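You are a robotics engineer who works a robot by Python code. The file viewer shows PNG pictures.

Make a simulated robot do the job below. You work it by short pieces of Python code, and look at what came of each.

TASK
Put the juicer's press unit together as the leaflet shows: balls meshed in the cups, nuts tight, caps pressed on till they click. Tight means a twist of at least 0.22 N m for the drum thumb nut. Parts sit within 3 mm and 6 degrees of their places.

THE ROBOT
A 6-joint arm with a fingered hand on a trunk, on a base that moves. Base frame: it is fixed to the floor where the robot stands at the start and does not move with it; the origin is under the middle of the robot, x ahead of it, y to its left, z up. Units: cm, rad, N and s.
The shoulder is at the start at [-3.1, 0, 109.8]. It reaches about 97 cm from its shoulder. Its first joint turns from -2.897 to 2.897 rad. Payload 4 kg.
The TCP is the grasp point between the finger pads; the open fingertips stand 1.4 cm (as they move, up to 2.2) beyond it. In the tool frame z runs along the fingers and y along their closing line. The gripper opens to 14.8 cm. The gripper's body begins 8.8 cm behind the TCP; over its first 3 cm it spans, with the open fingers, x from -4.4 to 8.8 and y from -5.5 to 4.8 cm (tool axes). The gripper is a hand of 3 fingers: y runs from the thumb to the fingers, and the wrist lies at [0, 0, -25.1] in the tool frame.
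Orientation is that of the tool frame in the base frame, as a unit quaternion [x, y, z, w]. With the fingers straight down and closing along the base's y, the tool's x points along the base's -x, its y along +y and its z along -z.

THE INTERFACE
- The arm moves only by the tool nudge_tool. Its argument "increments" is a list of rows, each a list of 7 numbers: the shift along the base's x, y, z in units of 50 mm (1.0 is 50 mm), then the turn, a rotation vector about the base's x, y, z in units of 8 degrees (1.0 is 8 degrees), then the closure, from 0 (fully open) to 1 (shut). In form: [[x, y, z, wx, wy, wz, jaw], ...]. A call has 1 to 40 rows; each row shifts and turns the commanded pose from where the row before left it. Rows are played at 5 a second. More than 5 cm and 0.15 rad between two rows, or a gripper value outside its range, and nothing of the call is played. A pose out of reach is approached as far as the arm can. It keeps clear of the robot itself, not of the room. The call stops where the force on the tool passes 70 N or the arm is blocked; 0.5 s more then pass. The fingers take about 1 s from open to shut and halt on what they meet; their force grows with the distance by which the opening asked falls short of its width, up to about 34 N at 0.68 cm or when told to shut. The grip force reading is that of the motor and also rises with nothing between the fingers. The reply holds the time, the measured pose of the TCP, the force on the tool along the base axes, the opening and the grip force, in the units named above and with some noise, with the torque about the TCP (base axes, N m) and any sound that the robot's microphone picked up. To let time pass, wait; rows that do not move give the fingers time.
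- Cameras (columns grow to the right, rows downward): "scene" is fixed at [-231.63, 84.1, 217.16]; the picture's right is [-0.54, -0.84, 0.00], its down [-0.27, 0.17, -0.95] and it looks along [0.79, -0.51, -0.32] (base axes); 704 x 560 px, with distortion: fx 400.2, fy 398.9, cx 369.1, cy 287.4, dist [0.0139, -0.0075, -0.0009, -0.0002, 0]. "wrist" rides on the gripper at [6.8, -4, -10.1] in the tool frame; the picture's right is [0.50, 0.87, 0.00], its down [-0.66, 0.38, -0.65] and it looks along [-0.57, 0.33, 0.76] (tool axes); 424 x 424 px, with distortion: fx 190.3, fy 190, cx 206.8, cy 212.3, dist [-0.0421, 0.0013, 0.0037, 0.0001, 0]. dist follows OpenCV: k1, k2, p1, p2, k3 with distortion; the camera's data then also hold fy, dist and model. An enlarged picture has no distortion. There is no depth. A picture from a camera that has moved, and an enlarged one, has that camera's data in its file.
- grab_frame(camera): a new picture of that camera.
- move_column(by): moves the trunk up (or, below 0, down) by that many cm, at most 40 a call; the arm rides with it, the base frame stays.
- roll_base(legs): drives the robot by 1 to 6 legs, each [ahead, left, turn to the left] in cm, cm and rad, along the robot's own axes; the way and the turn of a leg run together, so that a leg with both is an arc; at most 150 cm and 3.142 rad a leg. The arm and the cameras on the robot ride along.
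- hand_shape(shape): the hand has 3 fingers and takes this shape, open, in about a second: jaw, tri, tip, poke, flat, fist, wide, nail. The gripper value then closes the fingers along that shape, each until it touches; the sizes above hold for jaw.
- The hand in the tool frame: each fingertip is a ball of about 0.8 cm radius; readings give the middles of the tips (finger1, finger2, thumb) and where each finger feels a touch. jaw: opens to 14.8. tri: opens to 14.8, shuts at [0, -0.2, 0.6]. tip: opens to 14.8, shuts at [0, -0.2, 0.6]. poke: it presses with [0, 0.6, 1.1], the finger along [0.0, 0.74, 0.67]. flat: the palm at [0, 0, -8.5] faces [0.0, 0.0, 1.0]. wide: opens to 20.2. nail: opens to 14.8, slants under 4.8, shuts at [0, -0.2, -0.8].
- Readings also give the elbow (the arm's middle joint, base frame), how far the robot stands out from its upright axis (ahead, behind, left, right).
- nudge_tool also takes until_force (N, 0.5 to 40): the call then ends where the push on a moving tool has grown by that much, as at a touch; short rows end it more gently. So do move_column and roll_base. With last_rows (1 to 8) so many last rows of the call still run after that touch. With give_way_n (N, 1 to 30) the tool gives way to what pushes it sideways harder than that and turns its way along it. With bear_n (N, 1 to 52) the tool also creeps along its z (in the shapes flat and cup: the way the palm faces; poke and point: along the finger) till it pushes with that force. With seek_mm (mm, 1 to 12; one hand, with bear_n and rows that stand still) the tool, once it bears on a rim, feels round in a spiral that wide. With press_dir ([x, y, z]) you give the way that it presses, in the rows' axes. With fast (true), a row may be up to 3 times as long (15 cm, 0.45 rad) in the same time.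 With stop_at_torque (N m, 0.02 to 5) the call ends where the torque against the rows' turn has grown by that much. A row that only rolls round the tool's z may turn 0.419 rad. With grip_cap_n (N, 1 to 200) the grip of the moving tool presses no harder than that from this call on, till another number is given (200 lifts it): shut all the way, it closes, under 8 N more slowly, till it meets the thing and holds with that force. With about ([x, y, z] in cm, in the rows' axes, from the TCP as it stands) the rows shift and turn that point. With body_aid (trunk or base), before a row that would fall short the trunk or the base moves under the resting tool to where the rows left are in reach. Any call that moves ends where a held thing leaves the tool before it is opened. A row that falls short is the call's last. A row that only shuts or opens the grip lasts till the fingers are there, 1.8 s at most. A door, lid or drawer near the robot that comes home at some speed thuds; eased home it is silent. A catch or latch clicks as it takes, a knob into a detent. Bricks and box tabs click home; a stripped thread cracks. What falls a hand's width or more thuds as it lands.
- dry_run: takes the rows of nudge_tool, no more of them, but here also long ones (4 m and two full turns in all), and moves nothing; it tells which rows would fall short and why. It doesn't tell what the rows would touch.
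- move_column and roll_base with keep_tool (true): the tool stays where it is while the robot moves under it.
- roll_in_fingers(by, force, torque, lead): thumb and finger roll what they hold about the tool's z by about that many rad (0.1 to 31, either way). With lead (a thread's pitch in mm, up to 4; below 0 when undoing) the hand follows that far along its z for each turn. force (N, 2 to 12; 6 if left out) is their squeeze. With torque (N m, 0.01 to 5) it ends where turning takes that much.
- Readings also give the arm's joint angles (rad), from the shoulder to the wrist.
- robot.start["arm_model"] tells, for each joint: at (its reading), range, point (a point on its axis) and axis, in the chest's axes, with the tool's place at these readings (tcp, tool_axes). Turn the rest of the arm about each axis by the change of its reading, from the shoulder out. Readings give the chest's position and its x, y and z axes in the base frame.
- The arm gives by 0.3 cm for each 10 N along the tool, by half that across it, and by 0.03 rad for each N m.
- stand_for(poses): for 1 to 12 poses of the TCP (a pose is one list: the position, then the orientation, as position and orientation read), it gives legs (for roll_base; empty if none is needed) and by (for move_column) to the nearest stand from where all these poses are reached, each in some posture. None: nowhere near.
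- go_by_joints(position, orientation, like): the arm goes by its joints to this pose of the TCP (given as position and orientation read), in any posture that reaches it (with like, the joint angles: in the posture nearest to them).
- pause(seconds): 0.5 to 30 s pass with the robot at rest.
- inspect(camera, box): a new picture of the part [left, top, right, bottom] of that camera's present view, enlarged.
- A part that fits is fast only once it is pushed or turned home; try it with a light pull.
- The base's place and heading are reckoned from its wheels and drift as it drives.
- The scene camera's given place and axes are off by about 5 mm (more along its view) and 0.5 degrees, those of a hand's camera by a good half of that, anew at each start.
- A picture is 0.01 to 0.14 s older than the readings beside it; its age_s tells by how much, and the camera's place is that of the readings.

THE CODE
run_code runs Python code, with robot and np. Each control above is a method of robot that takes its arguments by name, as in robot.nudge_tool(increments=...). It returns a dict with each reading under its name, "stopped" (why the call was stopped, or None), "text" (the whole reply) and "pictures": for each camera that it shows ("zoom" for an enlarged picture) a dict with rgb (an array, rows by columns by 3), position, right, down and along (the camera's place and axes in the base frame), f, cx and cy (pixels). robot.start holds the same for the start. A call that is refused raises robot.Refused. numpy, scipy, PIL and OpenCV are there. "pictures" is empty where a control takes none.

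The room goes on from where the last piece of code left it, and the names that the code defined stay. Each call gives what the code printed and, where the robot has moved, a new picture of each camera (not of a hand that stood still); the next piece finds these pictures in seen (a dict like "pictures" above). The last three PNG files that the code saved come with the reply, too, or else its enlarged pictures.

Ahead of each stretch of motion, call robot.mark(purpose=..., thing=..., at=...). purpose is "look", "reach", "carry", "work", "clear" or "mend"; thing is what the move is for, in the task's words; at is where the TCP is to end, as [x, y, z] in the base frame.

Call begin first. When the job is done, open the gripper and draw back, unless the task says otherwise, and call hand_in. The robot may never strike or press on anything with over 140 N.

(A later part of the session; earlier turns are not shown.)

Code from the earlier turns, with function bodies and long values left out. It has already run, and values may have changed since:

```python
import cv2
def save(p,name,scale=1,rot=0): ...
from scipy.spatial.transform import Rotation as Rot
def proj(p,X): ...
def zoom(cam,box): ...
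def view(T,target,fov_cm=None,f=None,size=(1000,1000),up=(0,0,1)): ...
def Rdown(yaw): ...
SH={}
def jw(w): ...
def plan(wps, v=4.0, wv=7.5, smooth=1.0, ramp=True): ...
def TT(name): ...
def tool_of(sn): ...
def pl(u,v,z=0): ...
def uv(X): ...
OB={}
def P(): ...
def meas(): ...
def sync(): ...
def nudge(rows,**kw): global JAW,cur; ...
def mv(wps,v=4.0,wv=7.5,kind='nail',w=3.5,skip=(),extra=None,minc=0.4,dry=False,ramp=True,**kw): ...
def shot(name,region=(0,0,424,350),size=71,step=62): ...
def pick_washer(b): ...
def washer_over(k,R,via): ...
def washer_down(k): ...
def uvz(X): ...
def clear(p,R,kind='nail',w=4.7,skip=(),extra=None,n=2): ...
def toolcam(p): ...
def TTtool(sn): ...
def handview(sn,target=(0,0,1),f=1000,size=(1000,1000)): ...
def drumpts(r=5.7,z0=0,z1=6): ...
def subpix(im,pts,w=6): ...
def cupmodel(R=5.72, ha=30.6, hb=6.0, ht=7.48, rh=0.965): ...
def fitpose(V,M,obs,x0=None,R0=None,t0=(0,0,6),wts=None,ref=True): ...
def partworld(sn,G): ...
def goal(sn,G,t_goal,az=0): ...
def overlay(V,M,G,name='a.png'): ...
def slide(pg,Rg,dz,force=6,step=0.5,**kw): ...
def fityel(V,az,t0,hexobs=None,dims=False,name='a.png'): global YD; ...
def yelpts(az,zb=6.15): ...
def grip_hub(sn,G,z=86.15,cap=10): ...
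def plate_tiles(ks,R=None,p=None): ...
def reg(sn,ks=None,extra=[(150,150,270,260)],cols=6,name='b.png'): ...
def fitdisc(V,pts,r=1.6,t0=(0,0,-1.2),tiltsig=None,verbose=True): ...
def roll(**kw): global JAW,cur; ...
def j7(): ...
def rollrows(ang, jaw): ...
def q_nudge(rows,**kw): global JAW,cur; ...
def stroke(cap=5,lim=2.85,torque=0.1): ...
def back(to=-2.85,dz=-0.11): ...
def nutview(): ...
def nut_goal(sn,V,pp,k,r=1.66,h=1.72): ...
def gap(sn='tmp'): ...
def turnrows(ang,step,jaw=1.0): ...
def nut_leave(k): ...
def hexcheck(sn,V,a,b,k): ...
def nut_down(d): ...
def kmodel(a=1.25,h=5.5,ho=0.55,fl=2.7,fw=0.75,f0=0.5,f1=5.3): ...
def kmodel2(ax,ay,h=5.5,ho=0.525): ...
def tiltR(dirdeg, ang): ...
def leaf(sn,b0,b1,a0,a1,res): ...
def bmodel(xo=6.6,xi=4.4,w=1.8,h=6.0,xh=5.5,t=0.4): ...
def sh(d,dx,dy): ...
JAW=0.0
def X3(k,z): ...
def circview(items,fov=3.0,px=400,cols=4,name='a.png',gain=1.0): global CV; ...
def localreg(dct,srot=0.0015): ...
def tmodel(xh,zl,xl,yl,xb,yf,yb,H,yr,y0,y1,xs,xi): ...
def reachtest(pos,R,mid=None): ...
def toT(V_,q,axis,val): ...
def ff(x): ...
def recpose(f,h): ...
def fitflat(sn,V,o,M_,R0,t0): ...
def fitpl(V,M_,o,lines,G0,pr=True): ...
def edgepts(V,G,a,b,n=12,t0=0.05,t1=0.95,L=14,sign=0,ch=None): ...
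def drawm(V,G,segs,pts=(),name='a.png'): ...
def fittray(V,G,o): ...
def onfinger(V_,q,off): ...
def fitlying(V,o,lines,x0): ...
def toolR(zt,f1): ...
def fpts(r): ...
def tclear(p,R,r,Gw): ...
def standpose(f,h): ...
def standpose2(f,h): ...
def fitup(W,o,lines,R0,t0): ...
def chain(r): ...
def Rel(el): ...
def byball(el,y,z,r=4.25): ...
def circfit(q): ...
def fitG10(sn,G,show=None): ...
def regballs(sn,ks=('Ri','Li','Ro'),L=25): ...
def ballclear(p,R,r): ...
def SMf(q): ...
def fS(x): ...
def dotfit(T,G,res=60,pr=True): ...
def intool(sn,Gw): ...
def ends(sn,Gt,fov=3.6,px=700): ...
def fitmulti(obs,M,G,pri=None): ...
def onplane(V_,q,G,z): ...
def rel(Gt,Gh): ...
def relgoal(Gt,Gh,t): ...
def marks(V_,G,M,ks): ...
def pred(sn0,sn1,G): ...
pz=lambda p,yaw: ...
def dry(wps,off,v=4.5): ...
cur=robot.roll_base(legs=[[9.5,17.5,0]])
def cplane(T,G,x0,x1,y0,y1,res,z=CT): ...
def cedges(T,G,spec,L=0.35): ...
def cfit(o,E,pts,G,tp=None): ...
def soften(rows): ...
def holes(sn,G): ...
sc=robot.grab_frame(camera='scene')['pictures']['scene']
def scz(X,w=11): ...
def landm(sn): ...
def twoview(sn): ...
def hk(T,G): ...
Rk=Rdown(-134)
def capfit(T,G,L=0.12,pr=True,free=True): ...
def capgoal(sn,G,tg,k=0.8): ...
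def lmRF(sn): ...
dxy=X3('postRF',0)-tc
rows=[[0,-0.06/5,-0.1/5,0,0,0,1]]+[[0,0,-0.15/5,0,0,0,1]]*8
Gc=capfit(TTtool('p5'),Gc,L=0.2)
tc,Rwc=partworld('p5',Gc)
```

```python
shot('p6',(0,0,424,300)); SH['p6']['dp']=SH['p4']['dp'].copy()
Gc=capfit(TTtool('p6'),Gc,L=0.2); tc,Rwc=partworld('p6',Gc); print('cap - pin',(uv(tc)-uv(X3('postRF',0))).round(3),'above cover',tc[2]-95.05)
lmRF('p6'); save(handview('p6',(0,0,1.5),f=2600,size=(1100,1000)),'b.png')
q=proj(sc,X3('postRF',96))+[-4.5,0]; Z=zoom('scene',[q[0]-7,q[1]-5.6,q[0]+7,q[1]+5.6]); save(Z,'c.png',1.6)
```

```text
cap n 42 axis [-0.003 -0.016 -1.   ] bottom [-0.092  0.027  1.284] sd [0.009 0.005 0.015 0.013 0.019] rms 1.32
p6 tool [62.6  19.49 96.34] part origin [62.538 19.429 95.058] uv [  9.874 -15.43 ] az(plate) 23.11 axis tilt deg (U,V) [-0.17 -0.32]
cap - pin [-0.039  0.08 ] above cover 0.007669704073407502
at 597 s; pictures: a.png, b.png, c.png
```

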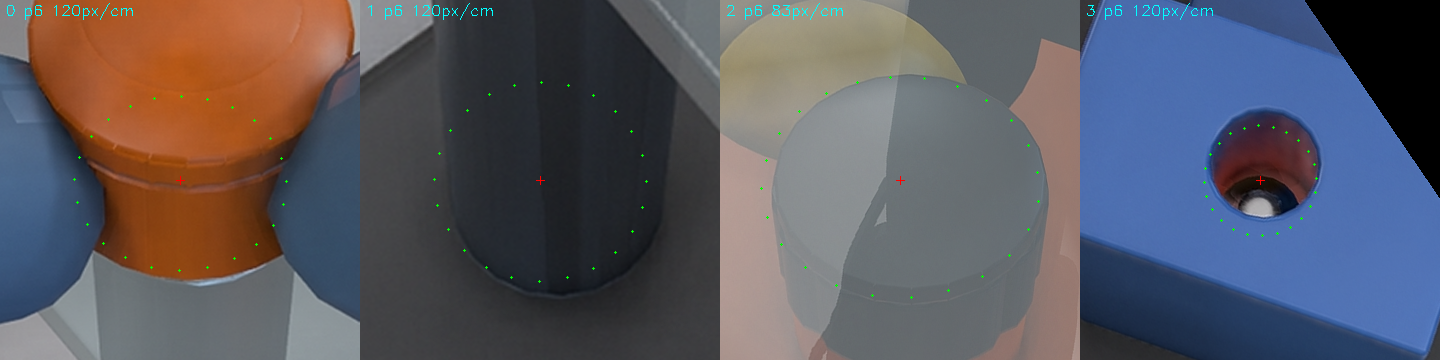

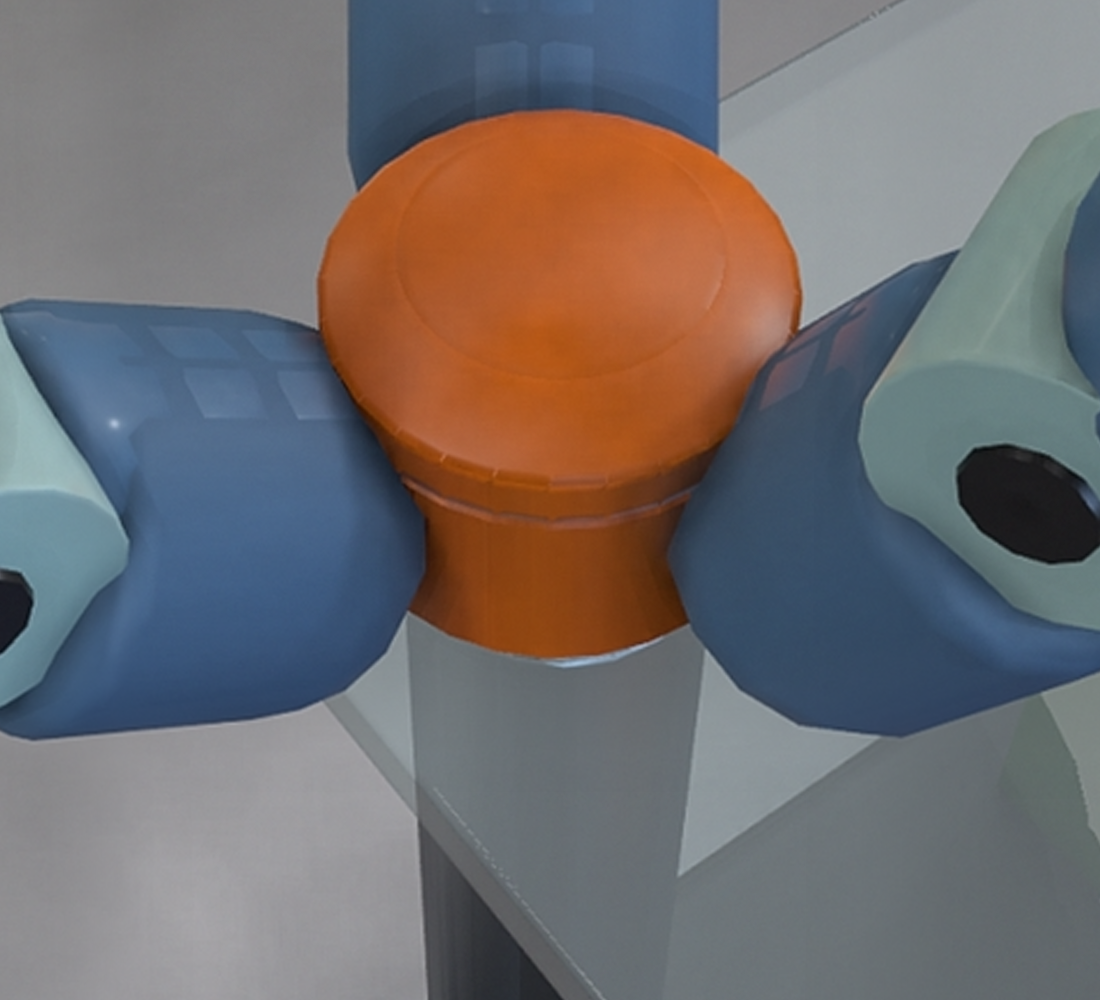

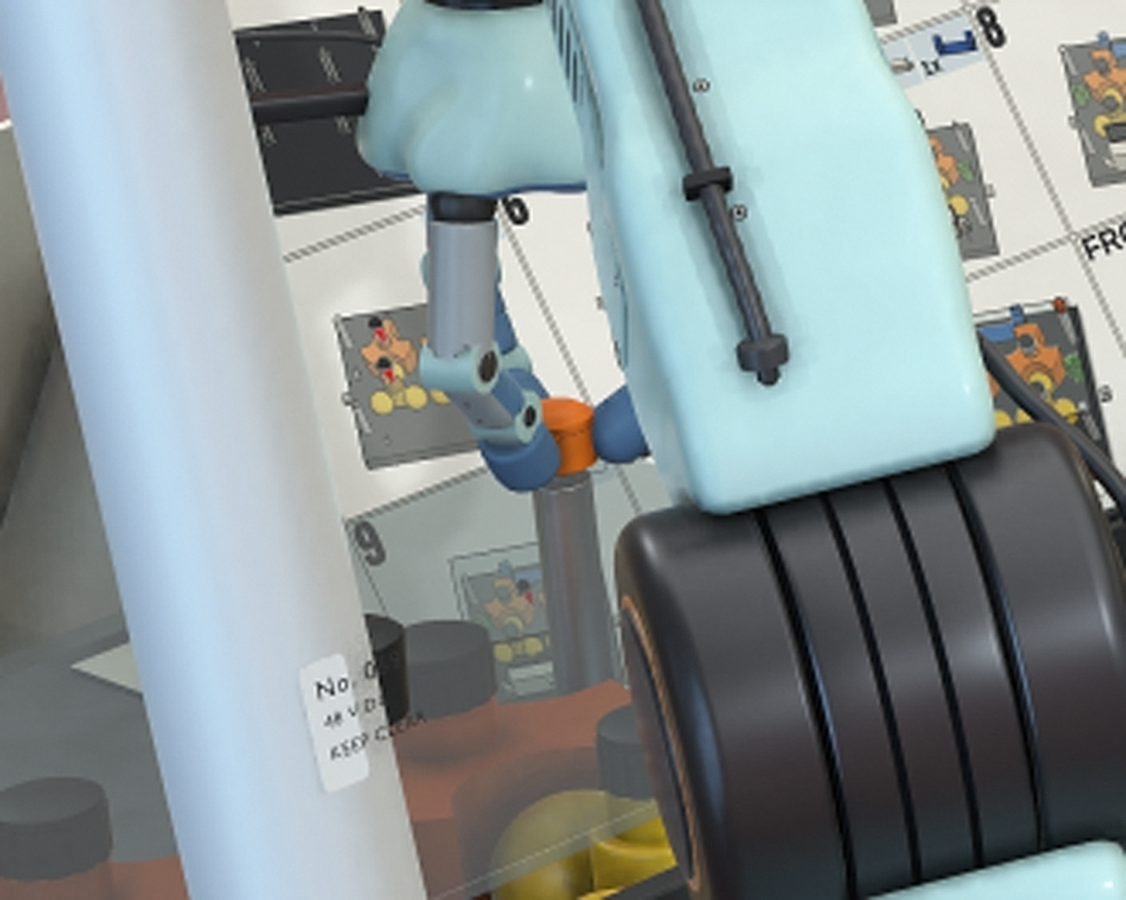

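```python
nudge([[0,0,0,0,0,0,1]]*5,bear_n=50,press_dir=[0,0,-1]); print(cur['text'][:330]); print(cur['text'][-260:])
shot('p7',(0,0,424,300)); SH['p7']['dp']=SH['p4']['dp'].copy()
Gc=capfit(TTtool('p7'),Gc,L=0.2); tc,Rwc=partworld('p7',Gc)
save(handview('p7',(0,0,1.5),f=2600,size=(1100,1000)),'b.png')
```

```text
t 598.3 p [62.88, 19.23, 96.39] yaw -133.7 tilt [-0.008  0.014] F [-2.4, -0.6, 49.4] T [0.07, 0.16, 0.03] w 2.4 g 31.3  
    mean force: [-2.51, -0.09, 46.94]
    touch: [[0.99, 0.54, 0.6], [-0.98, 0.55, 0.63], [-0.03, -1.27, 0.67]]
    joints allow a turn about the tool's z of: [2.269, -3.491]
time_s: 598.3
position: [62.88, 19.23, 96.39]
orientation: [0.919, 0.393, -0.001, -0.008]
contact_force: [-2.4, -0.6, 49.4]
mean force: [-2.51, -0.09, 46.94]
wrist_torque: [0.07, 0.16, 0.03]
grip_width: 2.4
grip_force: 31.3
shape: jaw
fingertips: [[1.33, 0.92, 0.46], [-1.27, 0.89, 0.37], [0.04, -1.56, 0.36]]
touch: [[0.99, 0.54,
3.491]
trunk travel left (down, up): [-25.0, 6.7]
robot x, y, heading: [11.29, 25.49, 0.41]
stands out: [52.3, 29.5, 35.2, 32.2]
chest position: [5.26, 22.79, 110.24]
chest axes: [[0.9072, 0.3925, -0.1514], [-0.3973, 0.9177, -0.0015], [0.1383, 0.0615, 0.9885]]
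cap n 42 axis [ 0.    -0.013 -1.   ] bottom [-0.096  0.035  1.229] sd [0.009 0.006 0.016 0.013 0.019] rms 1.36
p7 tool [62.74 19.48 96.31] part origin [62.689 19.407 95.077] uv [ 10.004 -15.51 ] az(plate) 23.29 axis tilt deg (U,V) [-0.06 -0.36]
at 598 s; pictures: scene, wrist, b.png
```

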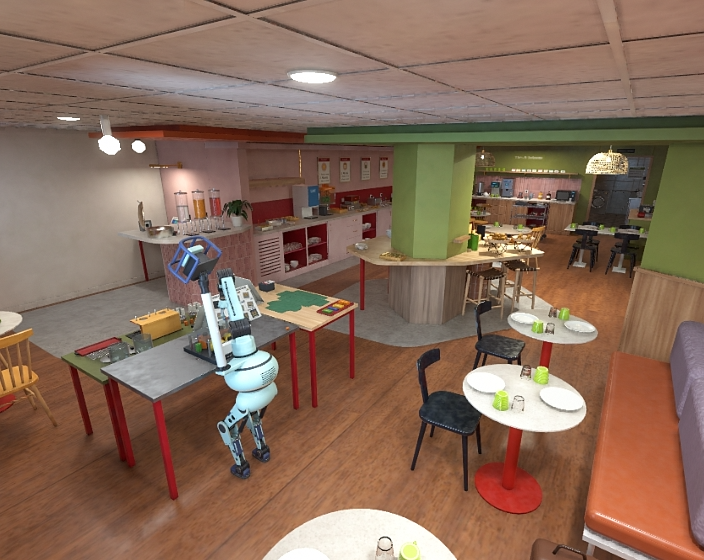

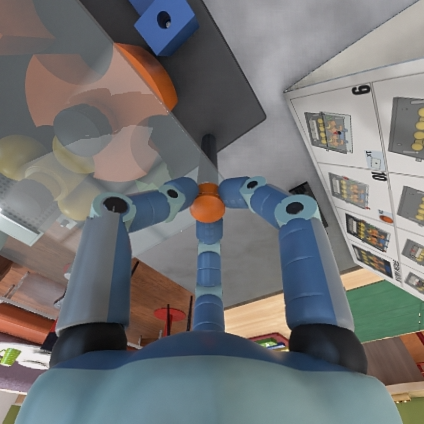

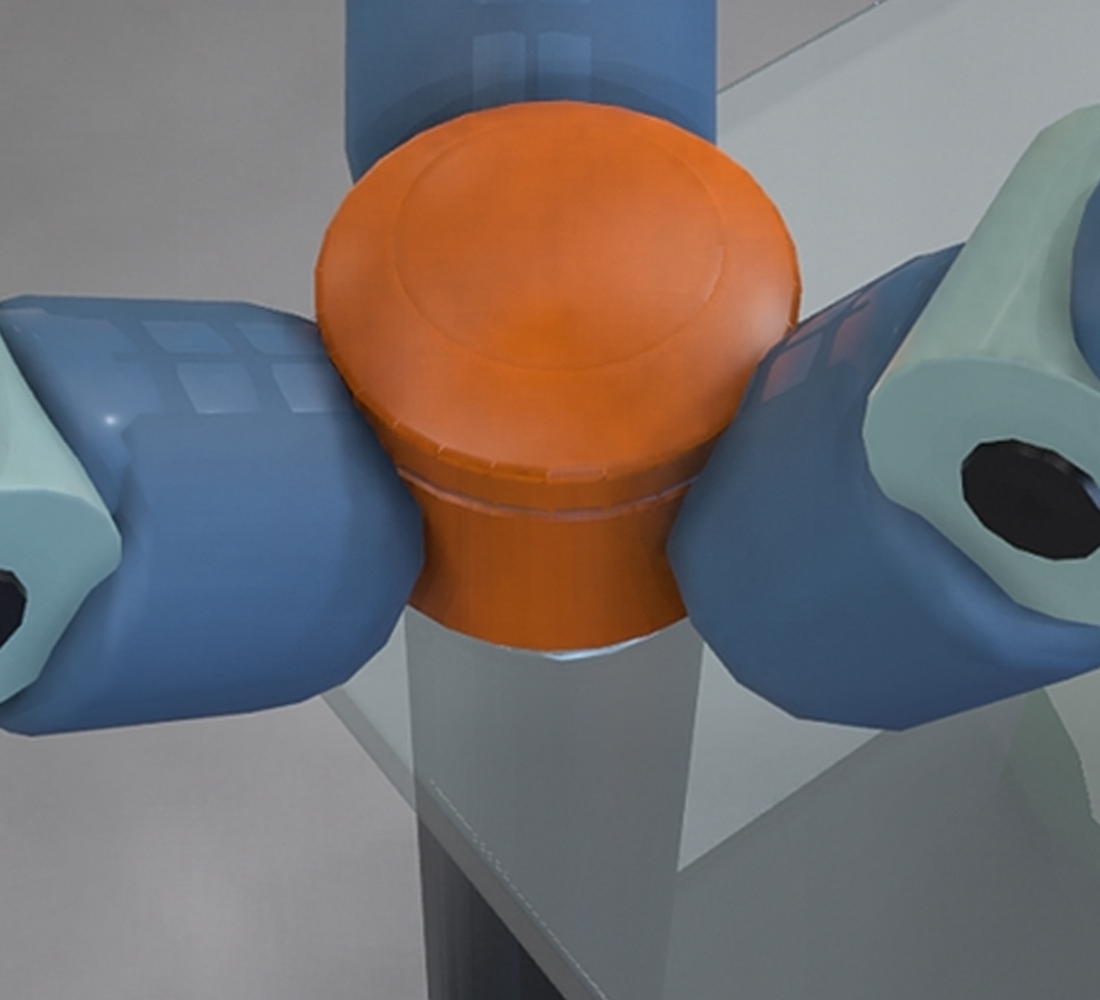

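```python
robot.mark(purpose='work',thing='orange cap',at=[float(x) for x in P()+[0,0,1.8]])
nudge([[0,0,z/5,0,0,0,1] for z in(0.7,0.6)]+[[0,0,0.2/5,0,0,0,jw(2.6)],[0,0,0.2/5,0,0,0,jw(3.6)]]); sync()
print(cur['fingertips'],cur.get('touch'))
dz=98.85-P()[2]
nudge([[0,0,dz/2/5,0,0,0,jw(3.6)],[0,0,dz/2/5,0,0,0,jw(3.4)]])
shot('p8',(0,0,424,300)); SH['p8']['dp']=SH['p4']['dp'].copy()
Gc8=capfit(TTtool('p8'),pred('p5','p8',capfit(TTtool('p5'),Gc,L=0.2,pr=False)),L=0.3); tc,Rwc=partworld('p8',Gc8); print('cap - pin',(uv(tc)-uv(X3('postRF',0))).round(3),'above cover',tc[2]-95.05)
lmRF('p8'); save(handview('p8',(0,0,3),f=2600,size=(1100,1000)),'b.png')
q=proj(sc,X3('postRF',96))+[-4.5,0]; Z=zoom('scene',[q[0]-7,q[1]-5.6,q[0]+7,q[1]+5.6]); save(Z['rgb'][200:340,280:420],'c.png',6)
```

```text
t 599.6 p [62.94, 19.09, 96.39] yaw -133.7 tilt [-0.018  0.012] F [0.3, -0.5, 10.2] T [0.02, 0.09, -0.04] w 3.8 g 0.0  
    touch: [-, [-1.49, 1.11, 1.2], [0.09, -2.4, 1.34]]
    joints allow a turn about the tool's z of: [2.269, -3.491]
    meas-cmd [ 0.06 -0.14 -1.7 ] [-0.12  0.57 -0.04]
[[2.05, 1.13, 0.54], [-1.8, 1.11, 0.31], [-0.05, -2.24, 0.37]] [None, [-1.49, 1.11, 1.2], [0.09, -2.4, 1.34]]
t 600.5 p [62.85, 19.19, 98.56] yaw -133.7 tilt [-0.02   0.011] F [0.2, -0.8, 0.8] T [0.0, 0.02, 0.0] w 3.15 g 0.7  
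    touch: [[0.88, 0.5, 0.33], [-1.03, 0.45, 0.3], [0.0, -1.41, 0.21]]
    joints allow a turn about the tool's z of: [2.269, -3.491]
    meas-cmd [-0.09  0.1  -0.29] [-0.04  0.11  0.  ]
cap n 42 axis [-0.009 -0.001 -1.   ] bottom [-0.605  0.239  4.186] sd [0.009 0.007 0.024 0.018 0.034] rms 1.86
p8 tool [62.75 19.39 98.42] part origin [62.43  18.839 94.236] uv [  9.54  -15.928] az(plate) 23.07 axis tilt deg (U,V) [ 0.23 -1.22]
cap - pin [-0.373 -0.419] above cover -0.8143393751543755
at 600 s; pictures: scene, wrist, a.png, b.png, c.png
```

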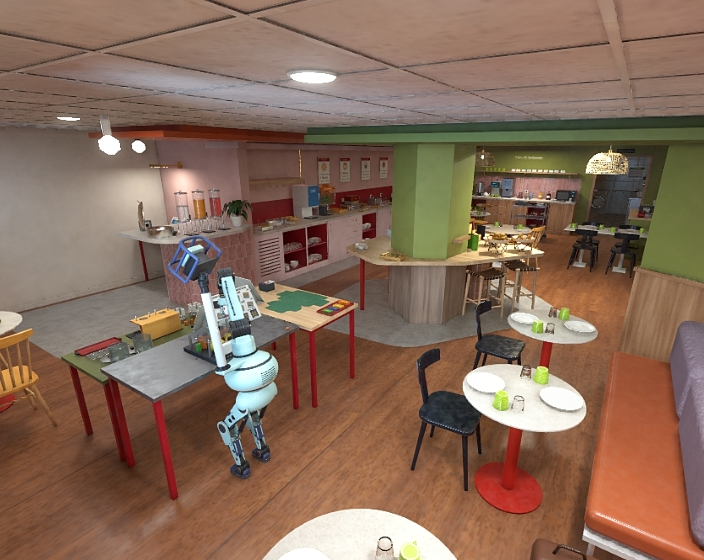

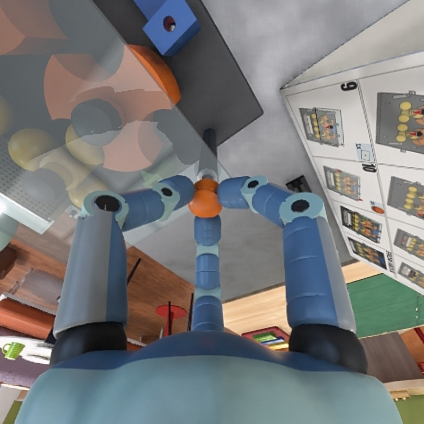

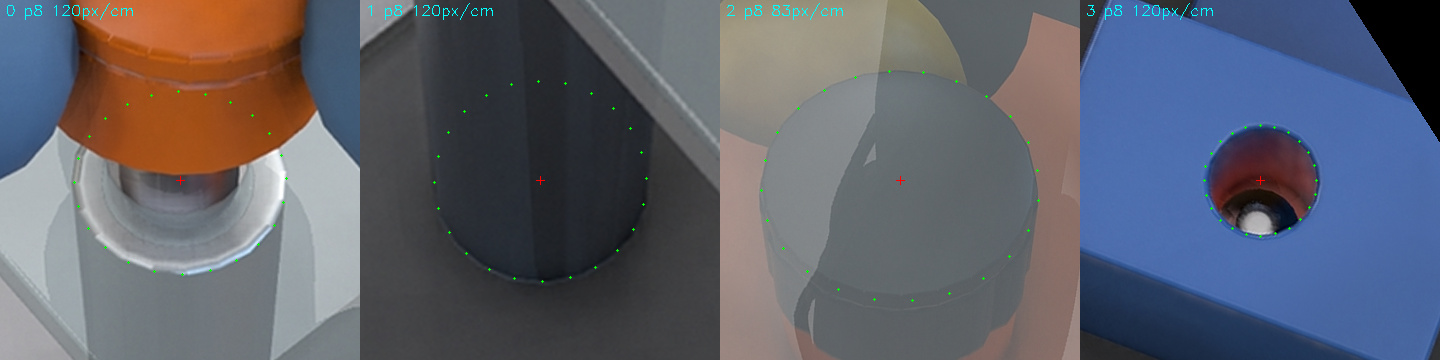

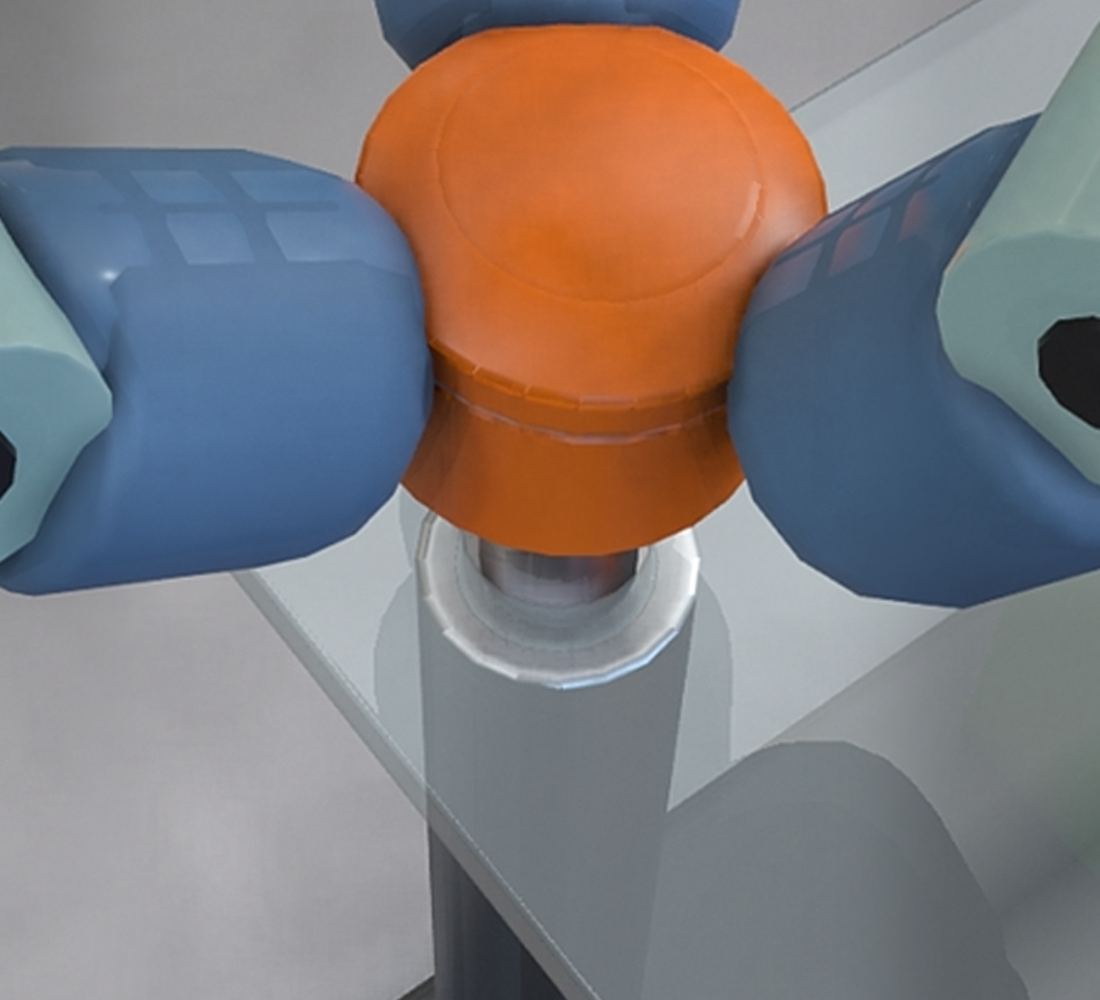

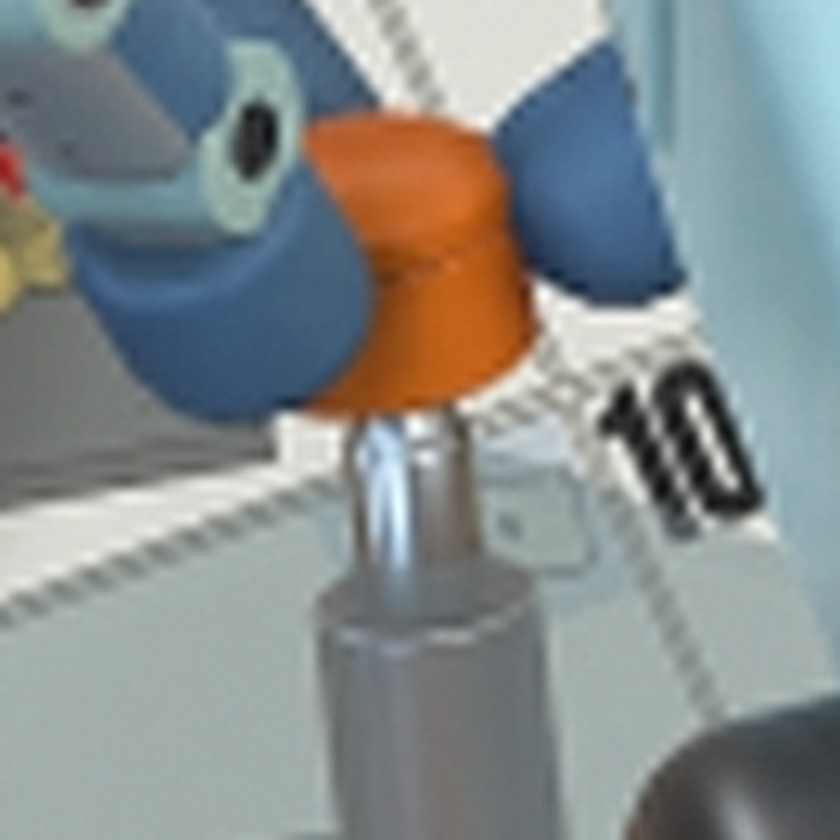

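```python
print(cur['fingertips'],JAW)
G_=(Rot.from_euler('x',180,degrees=True),np.array([-0.15,-0.15,1.9]))
for L in(0.3,0.15): G_=capfit(TTtool('p8'),G_,L=L)
tc,Rwc=partworld('p8',G_); print('cap - pin',(uv(tc)-uv(X3('postRF',0))).round(3),'above pin',tc[2]-96.38)
def capdraw(sn,G,name='a.png'):
    V_=handview(sn,(0,0,2),f=2600,size=(1000,1000)); im=V_['rgb'].copy(); p,M=tool_of(sn)
    for a in np.radians(np.arange(0,360,8)):
        e_=np.array([np.cos(a),np.sin(a),0])
        for z,r in((0,1.22),(1.49,1.22),(1.8,0.84)):
            q=proj(V_,G[0].apply(r*e_+[0,0,z])+G[1]); cv2.circle(im,(int(round(q[0])),int(round(q[1]))),1,(0,255,0),-1)
    save(im,name)
capdraw('p8',G_)
```

```text
[[1.34, 0.79, 0.36], [-1.43, 0.75, 0.34], [0.03, -1.99, 0.34]] 0.7702702702702703
cap n 39 axis [-0.003 -0.087 -0.996] bottom [-0.14  -0.028  1.722] sd [0.01  0.005 0.017 0.014 0.024] rms 1.29
cap n 39 axis [-0.002 -0.086 -0.996] bottom [-0.142 -0.03   1.724] sd [0.009 0.005 0.016 0.013 0.023] rms 1.2
p8 tool [62.75 19.39 98.42] part origin [62.6   19.329 96.702] uv [  9.891 -15.547] az(plate) 23.05 axis tilt deg (U,V) [-1.3   3.39]
cap - pin [-0.022 -0.037] above pin 0.32213742477047447
at 600 s; pictures: a.png
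```

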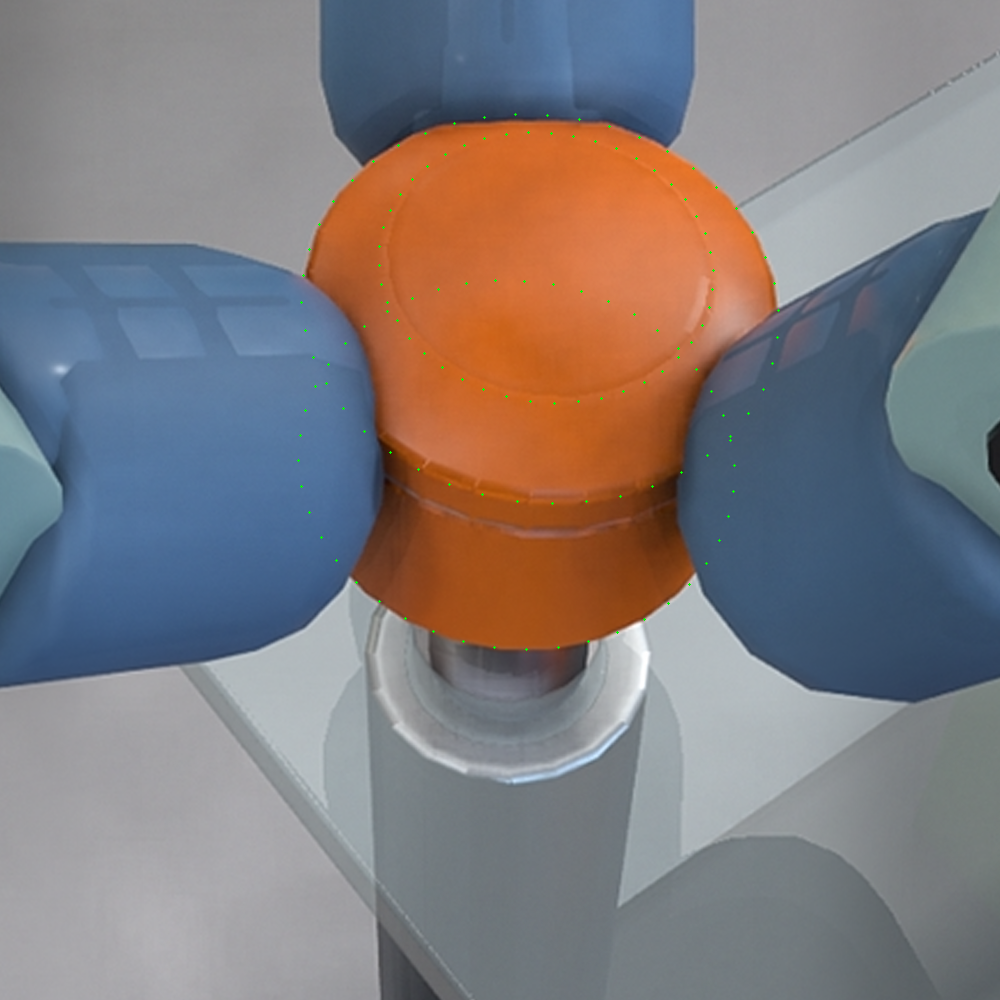

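```python
robot.mark(purpose='mend',thing='orange cap',at=[float(x) for x in P()+[0,0,-1.6]])
J0=JAW
nudge([[0,0,-z/5,0,0,0,J0] for z in [0.15,0.2,0.2,0.25,0.25,0.25,0.2,0.1]],until_force=4)
print(cur['fingertips'],cur.get('touch'))
shot('p9',(0,0,424,300)); SH['p9']['dp']=SH['p4']['dp'].copy()
for L in(0.3,0.15): G_=capfit(TTtool('p9'),G_,L=L)
tc,Rwc=partworld('p9',G_); print('cap - pin',(uv(tc)-uv(X3('postRF',0))).round(3),'above cover',tc[2]-95.05)
capdraw('p9',G_)
```

```text
t 601.3 p [62.85, 19.19, 98.55] yaw -133.7 tilt [-0.02   0.011] F [0.3, -0.3, -0.2] T [-0.02, 0.03, 0.0] w 3.31 g 0.0 STOP stopped in row 2: the held thing left the tool; the commanded pose is now the measured one
    joints allow a turn about the tool's z of: [2.269, -3.491]
    stopped in row 2: the held thing left the tool; the commanded pose is now the measured one
[[2.21, 1.26, 0.61], [-2.15, 1.19, 0.6], [-0.08, -2.48, 0.64]] None
cap n 39 axis [ 0.052 -0.118 -0.992] bottom [-0.015 -0.063  1.647] sd [0.013 0.007 0.017 0.015 0.028] rms 2.1
cap n 35 axis [ 0.067 -0.125 -0.99 ] bottom [ 0.029 -0.091  1.546] sd [0.011 0.008 0.019 0.015 0.033] rms 1.67
p9 tool [62.76 19.39 98.42] part origin [62.679 19.492 96.872] uv [ 10.028 -15.428] az(plate) 22.74 axis tilt deg (U,V) [1.46 6.97]
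cap - pin [0.116 0.081] above cover 1.8216480384746063
at 601 s; pictures: scene, wrist, a.png
```

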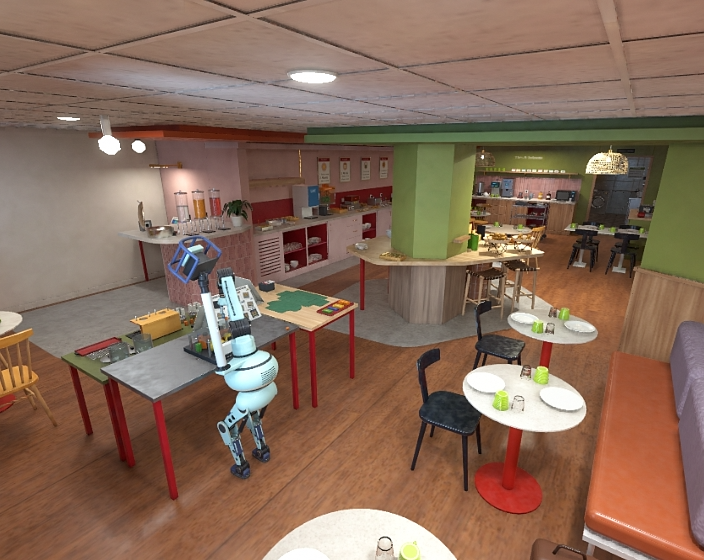

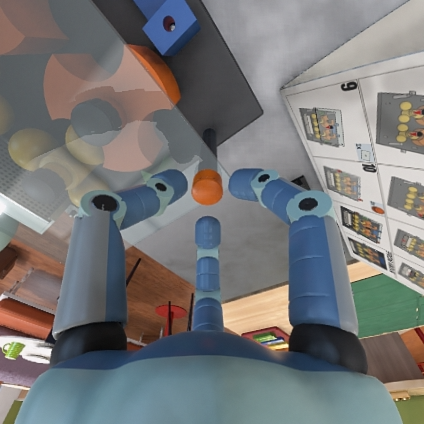

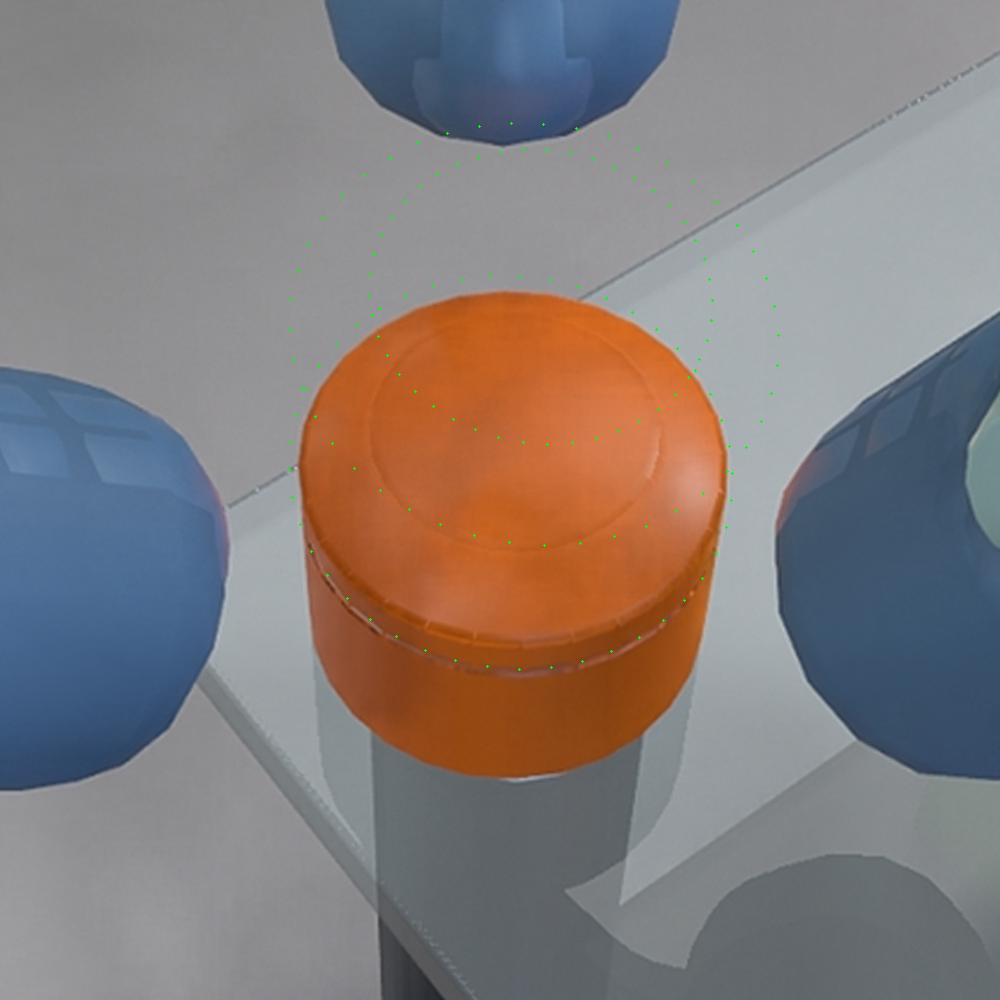

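```python
G_=intool('p9',(Rot.identity(),X3('postRF',95.15)))
for L in(0.25,0.1): G_=capfit(TTtool('p9'),G_,L=L)
tc,Rwc=partworld('p9',G_); print('cap - pin',(uv(tc)-uv(X3('postRF',0))).round(3),'above cover',tc[2]-95.05)
lmRF('p9')
def sczoom(X,name='c.png'):
    q=proj(sc,X)+[-4.5,0]; Z=zoom('scene',[q[0]-7,q[1]-5.6,q[0]+7,q[1]+5.6]); a=Z['rgb'][210:350,280:420]; save(a,name,6); return a
A0=sczoom(X3('postRF',96))
V9=view(TT('p9'),X3('postRF',95.3),fov_cm=4,size=(900,900)); save(V9,'b.png')
```

```text
cap n 42 axis [ 0.003 -0.008 -1.   ] bottom [-0.217  0.062  3.419] sd [0.004 0.009 0.015 0.011 0.02 ] rms 1.4
cap n 41 axis [ 0.001 -0.009 -1.   ] bottom [-0.219  0.064  3.423] sd [0.004 0.009 0.014 0.011 0.02 ] rms 1.04
p9 tool [62.76 19.39 98.42] part origin [62.584 19.23  94.993] uv [  9.837 -15.631] az(plate) -23.47 axis tilt deg (U,V) [ 0.62 -0.62]
cap - pin [-0.076 -0.121] above cover -0.0572353782167454
at 601 s; pictures: a.png, c.png, b.png
```

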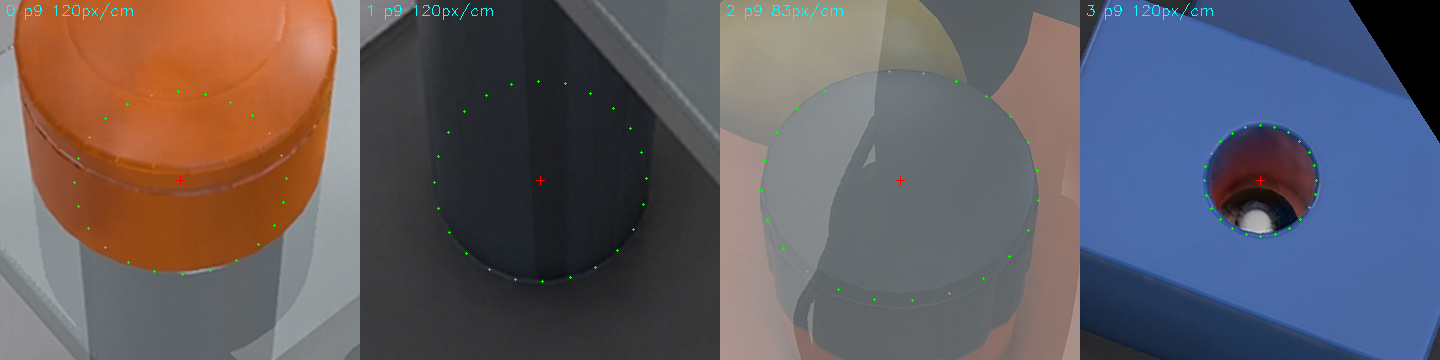

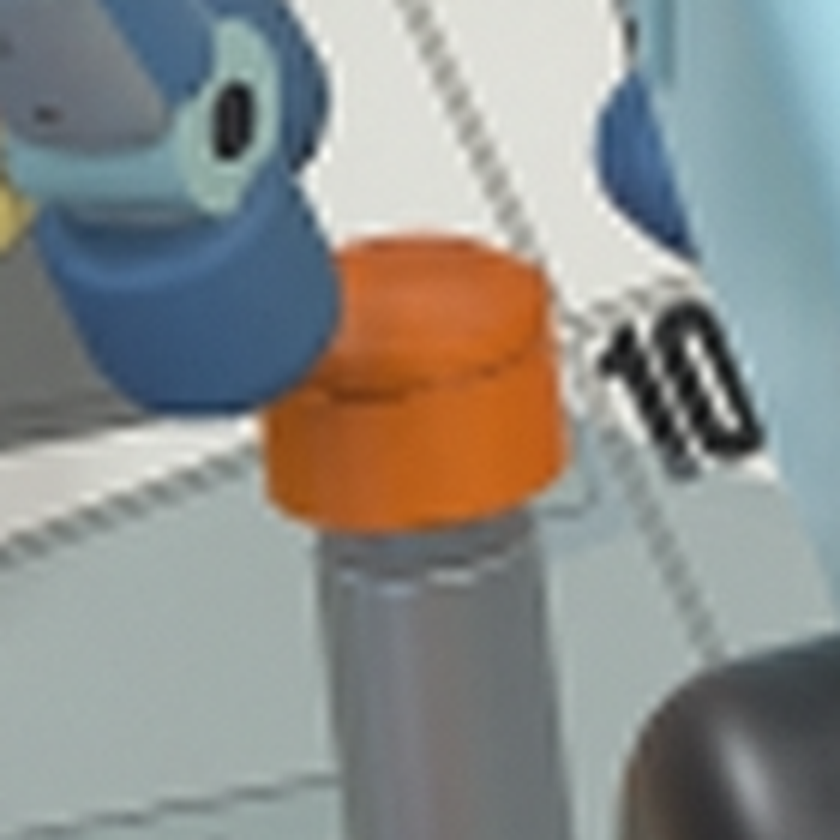

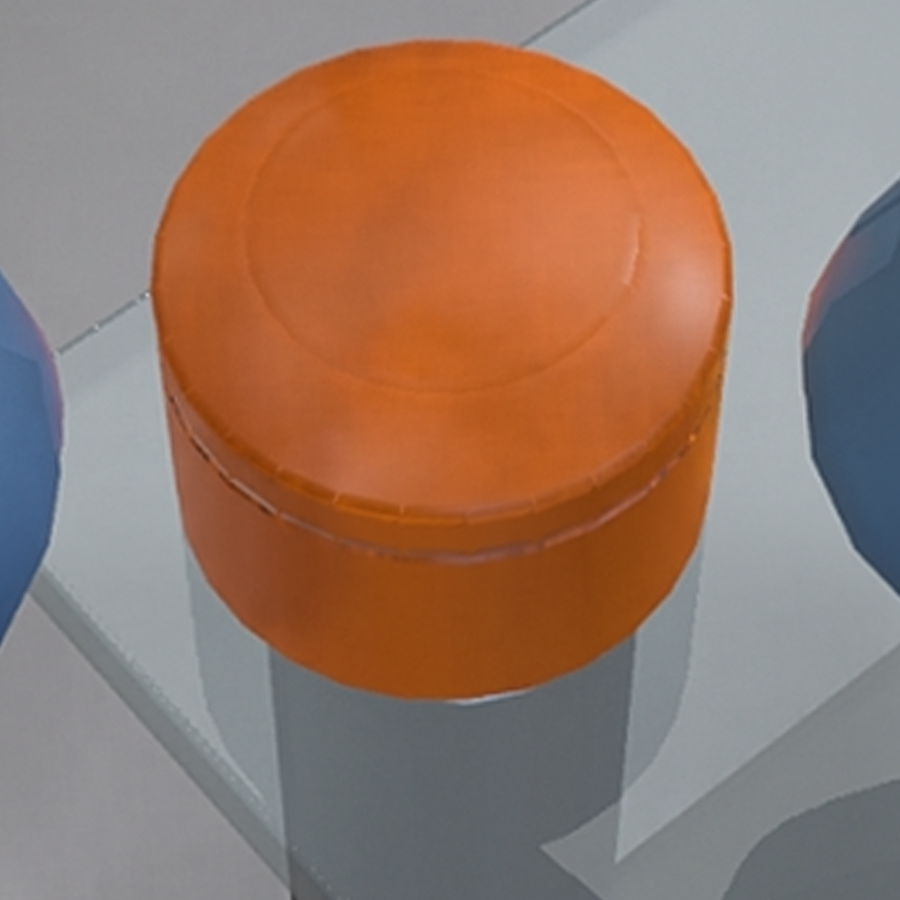

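```python
pt,Mt=tool_of('p9'); d=X3('postRF',0)-pt; d[2]=0.5; print(d)
Rg=Rdown(-133.7)
robot.mark(purpose='work',thing='orange cap',at=[float(x) for x in P()+[d[0],d[1],-0.2]])
nudge(plan([(P()+d,Rg,JAW)],v=0.6,ramp=False)+[[0,0,0,0,0,0,j] for j in(0.9,1,1)],grip_cap_n=20)
print(cur['fingertips'],cur.get('touch'))
nudge([[0,0,0,0,0,0,1]]*7,bear_n=35,press_dir=[0,0,-1]); print(cur['text'])
shot('p10',(100,60,320,300)); SH['p10']['dp']=SH['p4']['dp'].copy()
save(view(TT('p10'),X3('postRF',95.8),fov_cm=5,size=(900,900)),'b.png'); A1=sczoom(X3('postRF',96))
```

```text
[-0.15082748 -0.01752862  0.5       ]
t 603.4 p [62.75, 19.1, 98.87] yaw -133.7 tilt [-0.002 -0.001] F [0.2, 0.2, 0.0] T [0.0, 0.0, -0.01] w 0.01 g 20.4  
    mean force: [-0.01, 0.15, 0.36]
    joints allow a turn about the tool's z of: [2.269, -3.491]
    meas-cmd [ 0.05 -0.07 -0.18] [-0.05  0.11 -0.04]
[[0.6, 0.36, 0.6], [-0.45, 0.4, 0.61], [-0.03, -0.56, 0.59]] None
t 605.0 p [62.73, 19.06, 98.57] yaw -133.6 tilt [ 0.008 -0.003] F [-1.7, 0.1, 33.4] T [0.04, 0.06, 0.01] w 0.01 g 19.9  
    mean force: [-0.74, -0.25, 24.48]
    joints allow a turn about the tool's z of: [2.269, -3.491]
    heard: snap
time_s: 605.0
position: [62.73, 19.06, 98.57]
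orientation: [0.919, 0.394, 0.003, 0.003]
contact_force: [-1.7, 0.1, 33.4]
mean force: [-0.74, -0.25, 24.48]
wrist_torque: [0.04, 0.06, 0.01]
grip_width: 0.01
grip_force: 19.9
shape: jaw
fingertips: [[0.53, 0.38, 0.67], [-0.45, 0.4, 0.61], [-0.03, -0.56, 0.59]]
joint angles: [0.524, 0.443, 0.0, 1.567, 0.091, 0.993, 0.604]
elbow: [32.16, 23.63, 139.33]
joints allow a turn about the tool's z of: [2.269, -3.491]
trunk travel left (down, up): [-25.0, 6.7]
robot x, y, heading: [11.29, 25.49, 0.41]
stands out: [52.1, 29.4, 35.1, 31.6]
chest position: [5.49, 22.77, 110.26]
chest axes: [[0.907, 0.3925, -0.1523], [-0.3973, 0.9177, -0.001], [0.1394, 0.0614, 0.9883]]
heard: snap
at 605 s; pictures: scene, wrist, b.png, c.png
```

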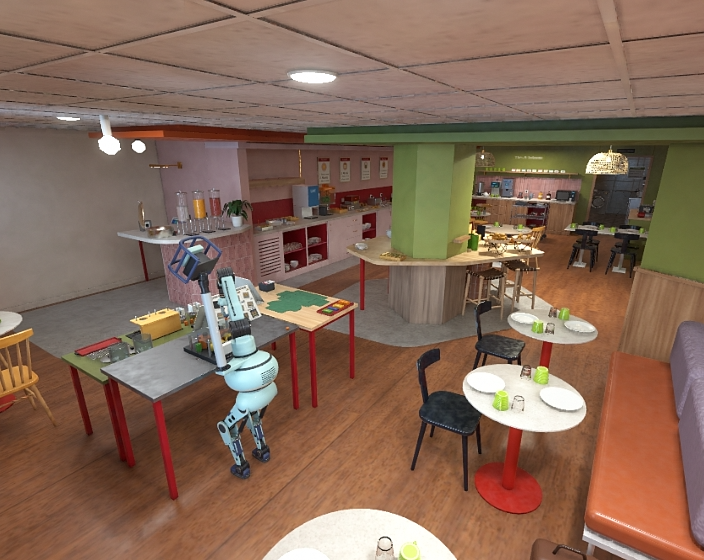

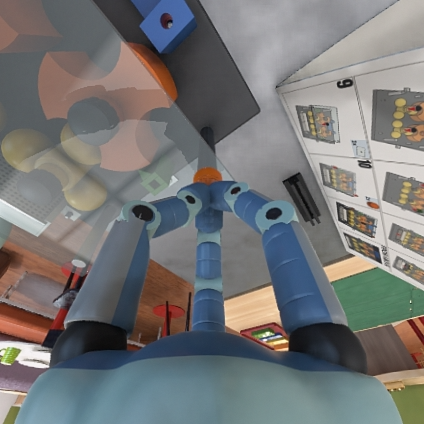

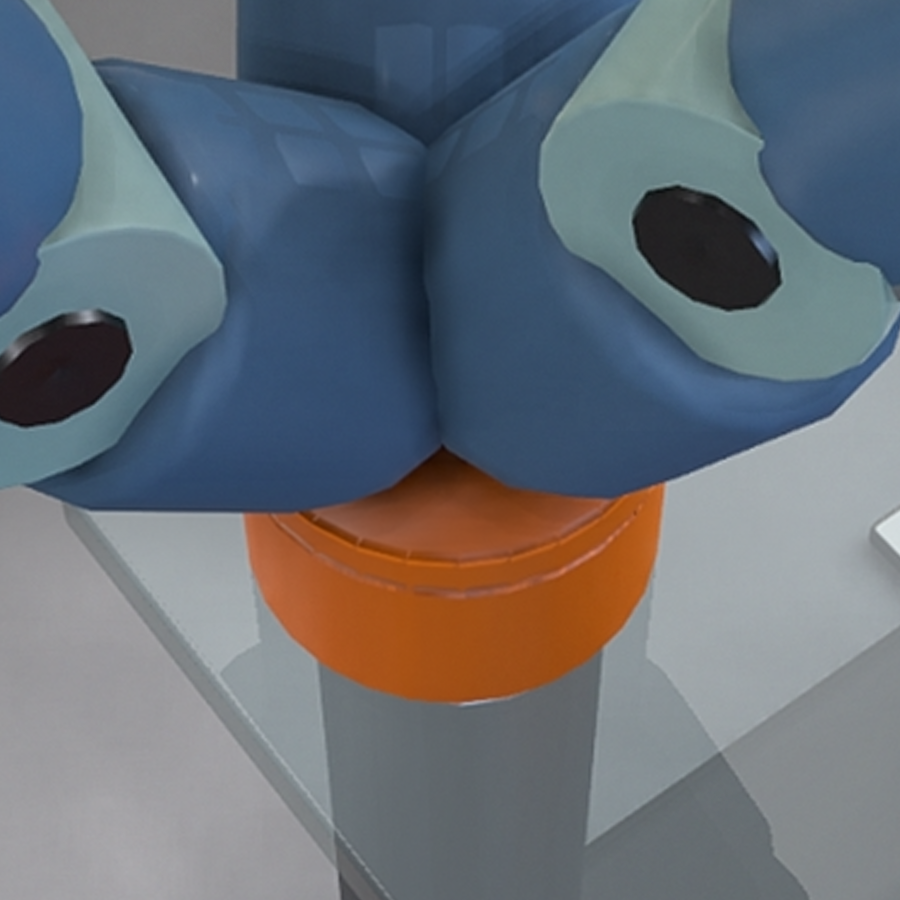

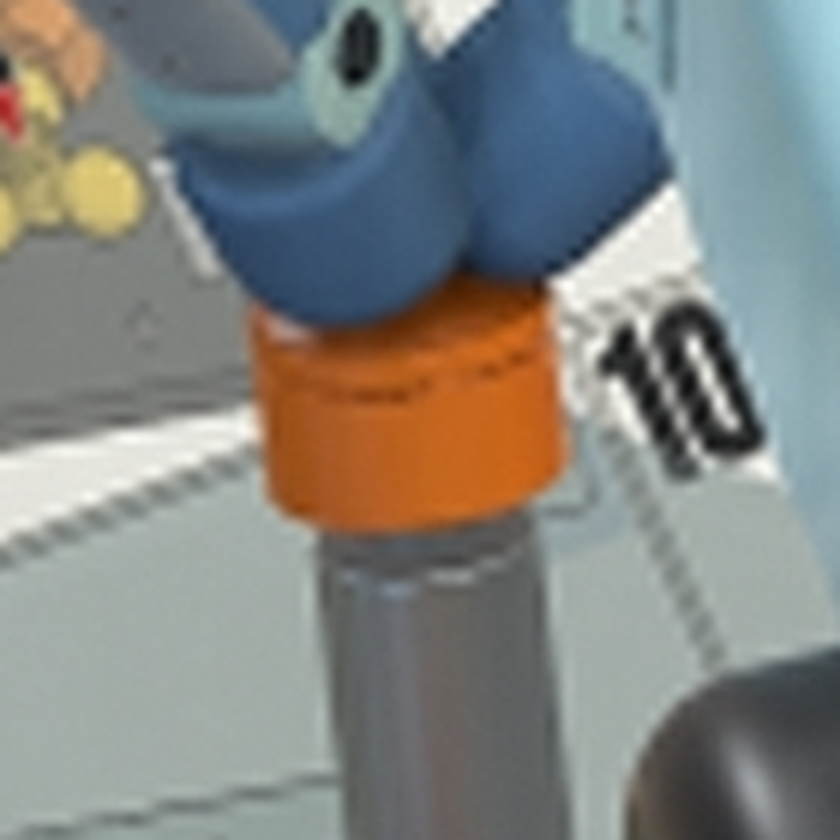

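```python
OB['capRF']=(*X3('postRF',0)[:2],1.25,97.0)
robot.mark(purpose='clear',thing='orange cap',at=[float(x) for x in P()+[0,0,2]])
nudge([[0,0,z/5,0,0,0,1] for z in(0.8,1.1,1.1)]); sync()
DR4=SH['p4']['dp'][:3].copy(); DR4[2]=0; print(DR4)
c2=np.array([51.33,-24.8,0])-DR4
robot.mark(purpose='reach',thing='orange cap',at=[float(x) for x in c2+[0,0,81.6]])
mv([(pl(5,-24,100.5),Rk,jw(3)),(pl(-10,-42,95),Rk,jw(4.4)),(c2+[0,0,88],Rk,jw(4.4)),(c2+[0,0,85.5],Rk,jw(4.4))],v=4,kind='jaw',w=4.4)
shot('q0',(0,0,424,330))
circview([('q0',c2+[0,0,79.9],1.22),('q0',c2+[0,0,81.39],1.22)],fov=5,px=640,cols=2)
print(uvz(TT('q0')[0]['position']),uvz(tool_of('q0')[0]),uvz(P()))
```

```text
t 606.1 p [62.77, 19.11, 100.24] yaw -133.7 tilt [-0.002 -0.001] F [0.0, 0.4, -0.1] T [0.0, 0.01, 0.0] w 0.01 g 20.0  
    joints allow a turn about the tool's z of: [2.269, -3.491]
    meas-cmd [ 0.04  0.05 -1.33] [ 0.14  0.56 -0.15]
[-0.21139591  0.37674615  0.        ]
clear [(1.96, 'capRF', [62.6, 18.1, 100.3]), (2.39, 'cap2', [51.5, -25.2, 85.5]), (2.65, 'postRF', [62.6, 18.1, 100.3])] rows 14
t 609.2 p [51.42, -25.06, 85.44] yaw -133.7 tilt [-0.004 -0.002] F [0.0, 0.0, -0.4] T [-0.01, -0.01, 0.02] w 4.35 g 0.1  
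    joints allow a turn about the tool's z of: [3.142, -2.793]
    meas-cmd [-0.12  0.12 -0.06] [-0.09  0.21  0.26]
[-13.15 -45.53  95.6 ] [-18.13 -52.08  85.42] [-17.97 -51.97  85.5 ]
at 609 s; pictures: scene, wrist, a.png
```

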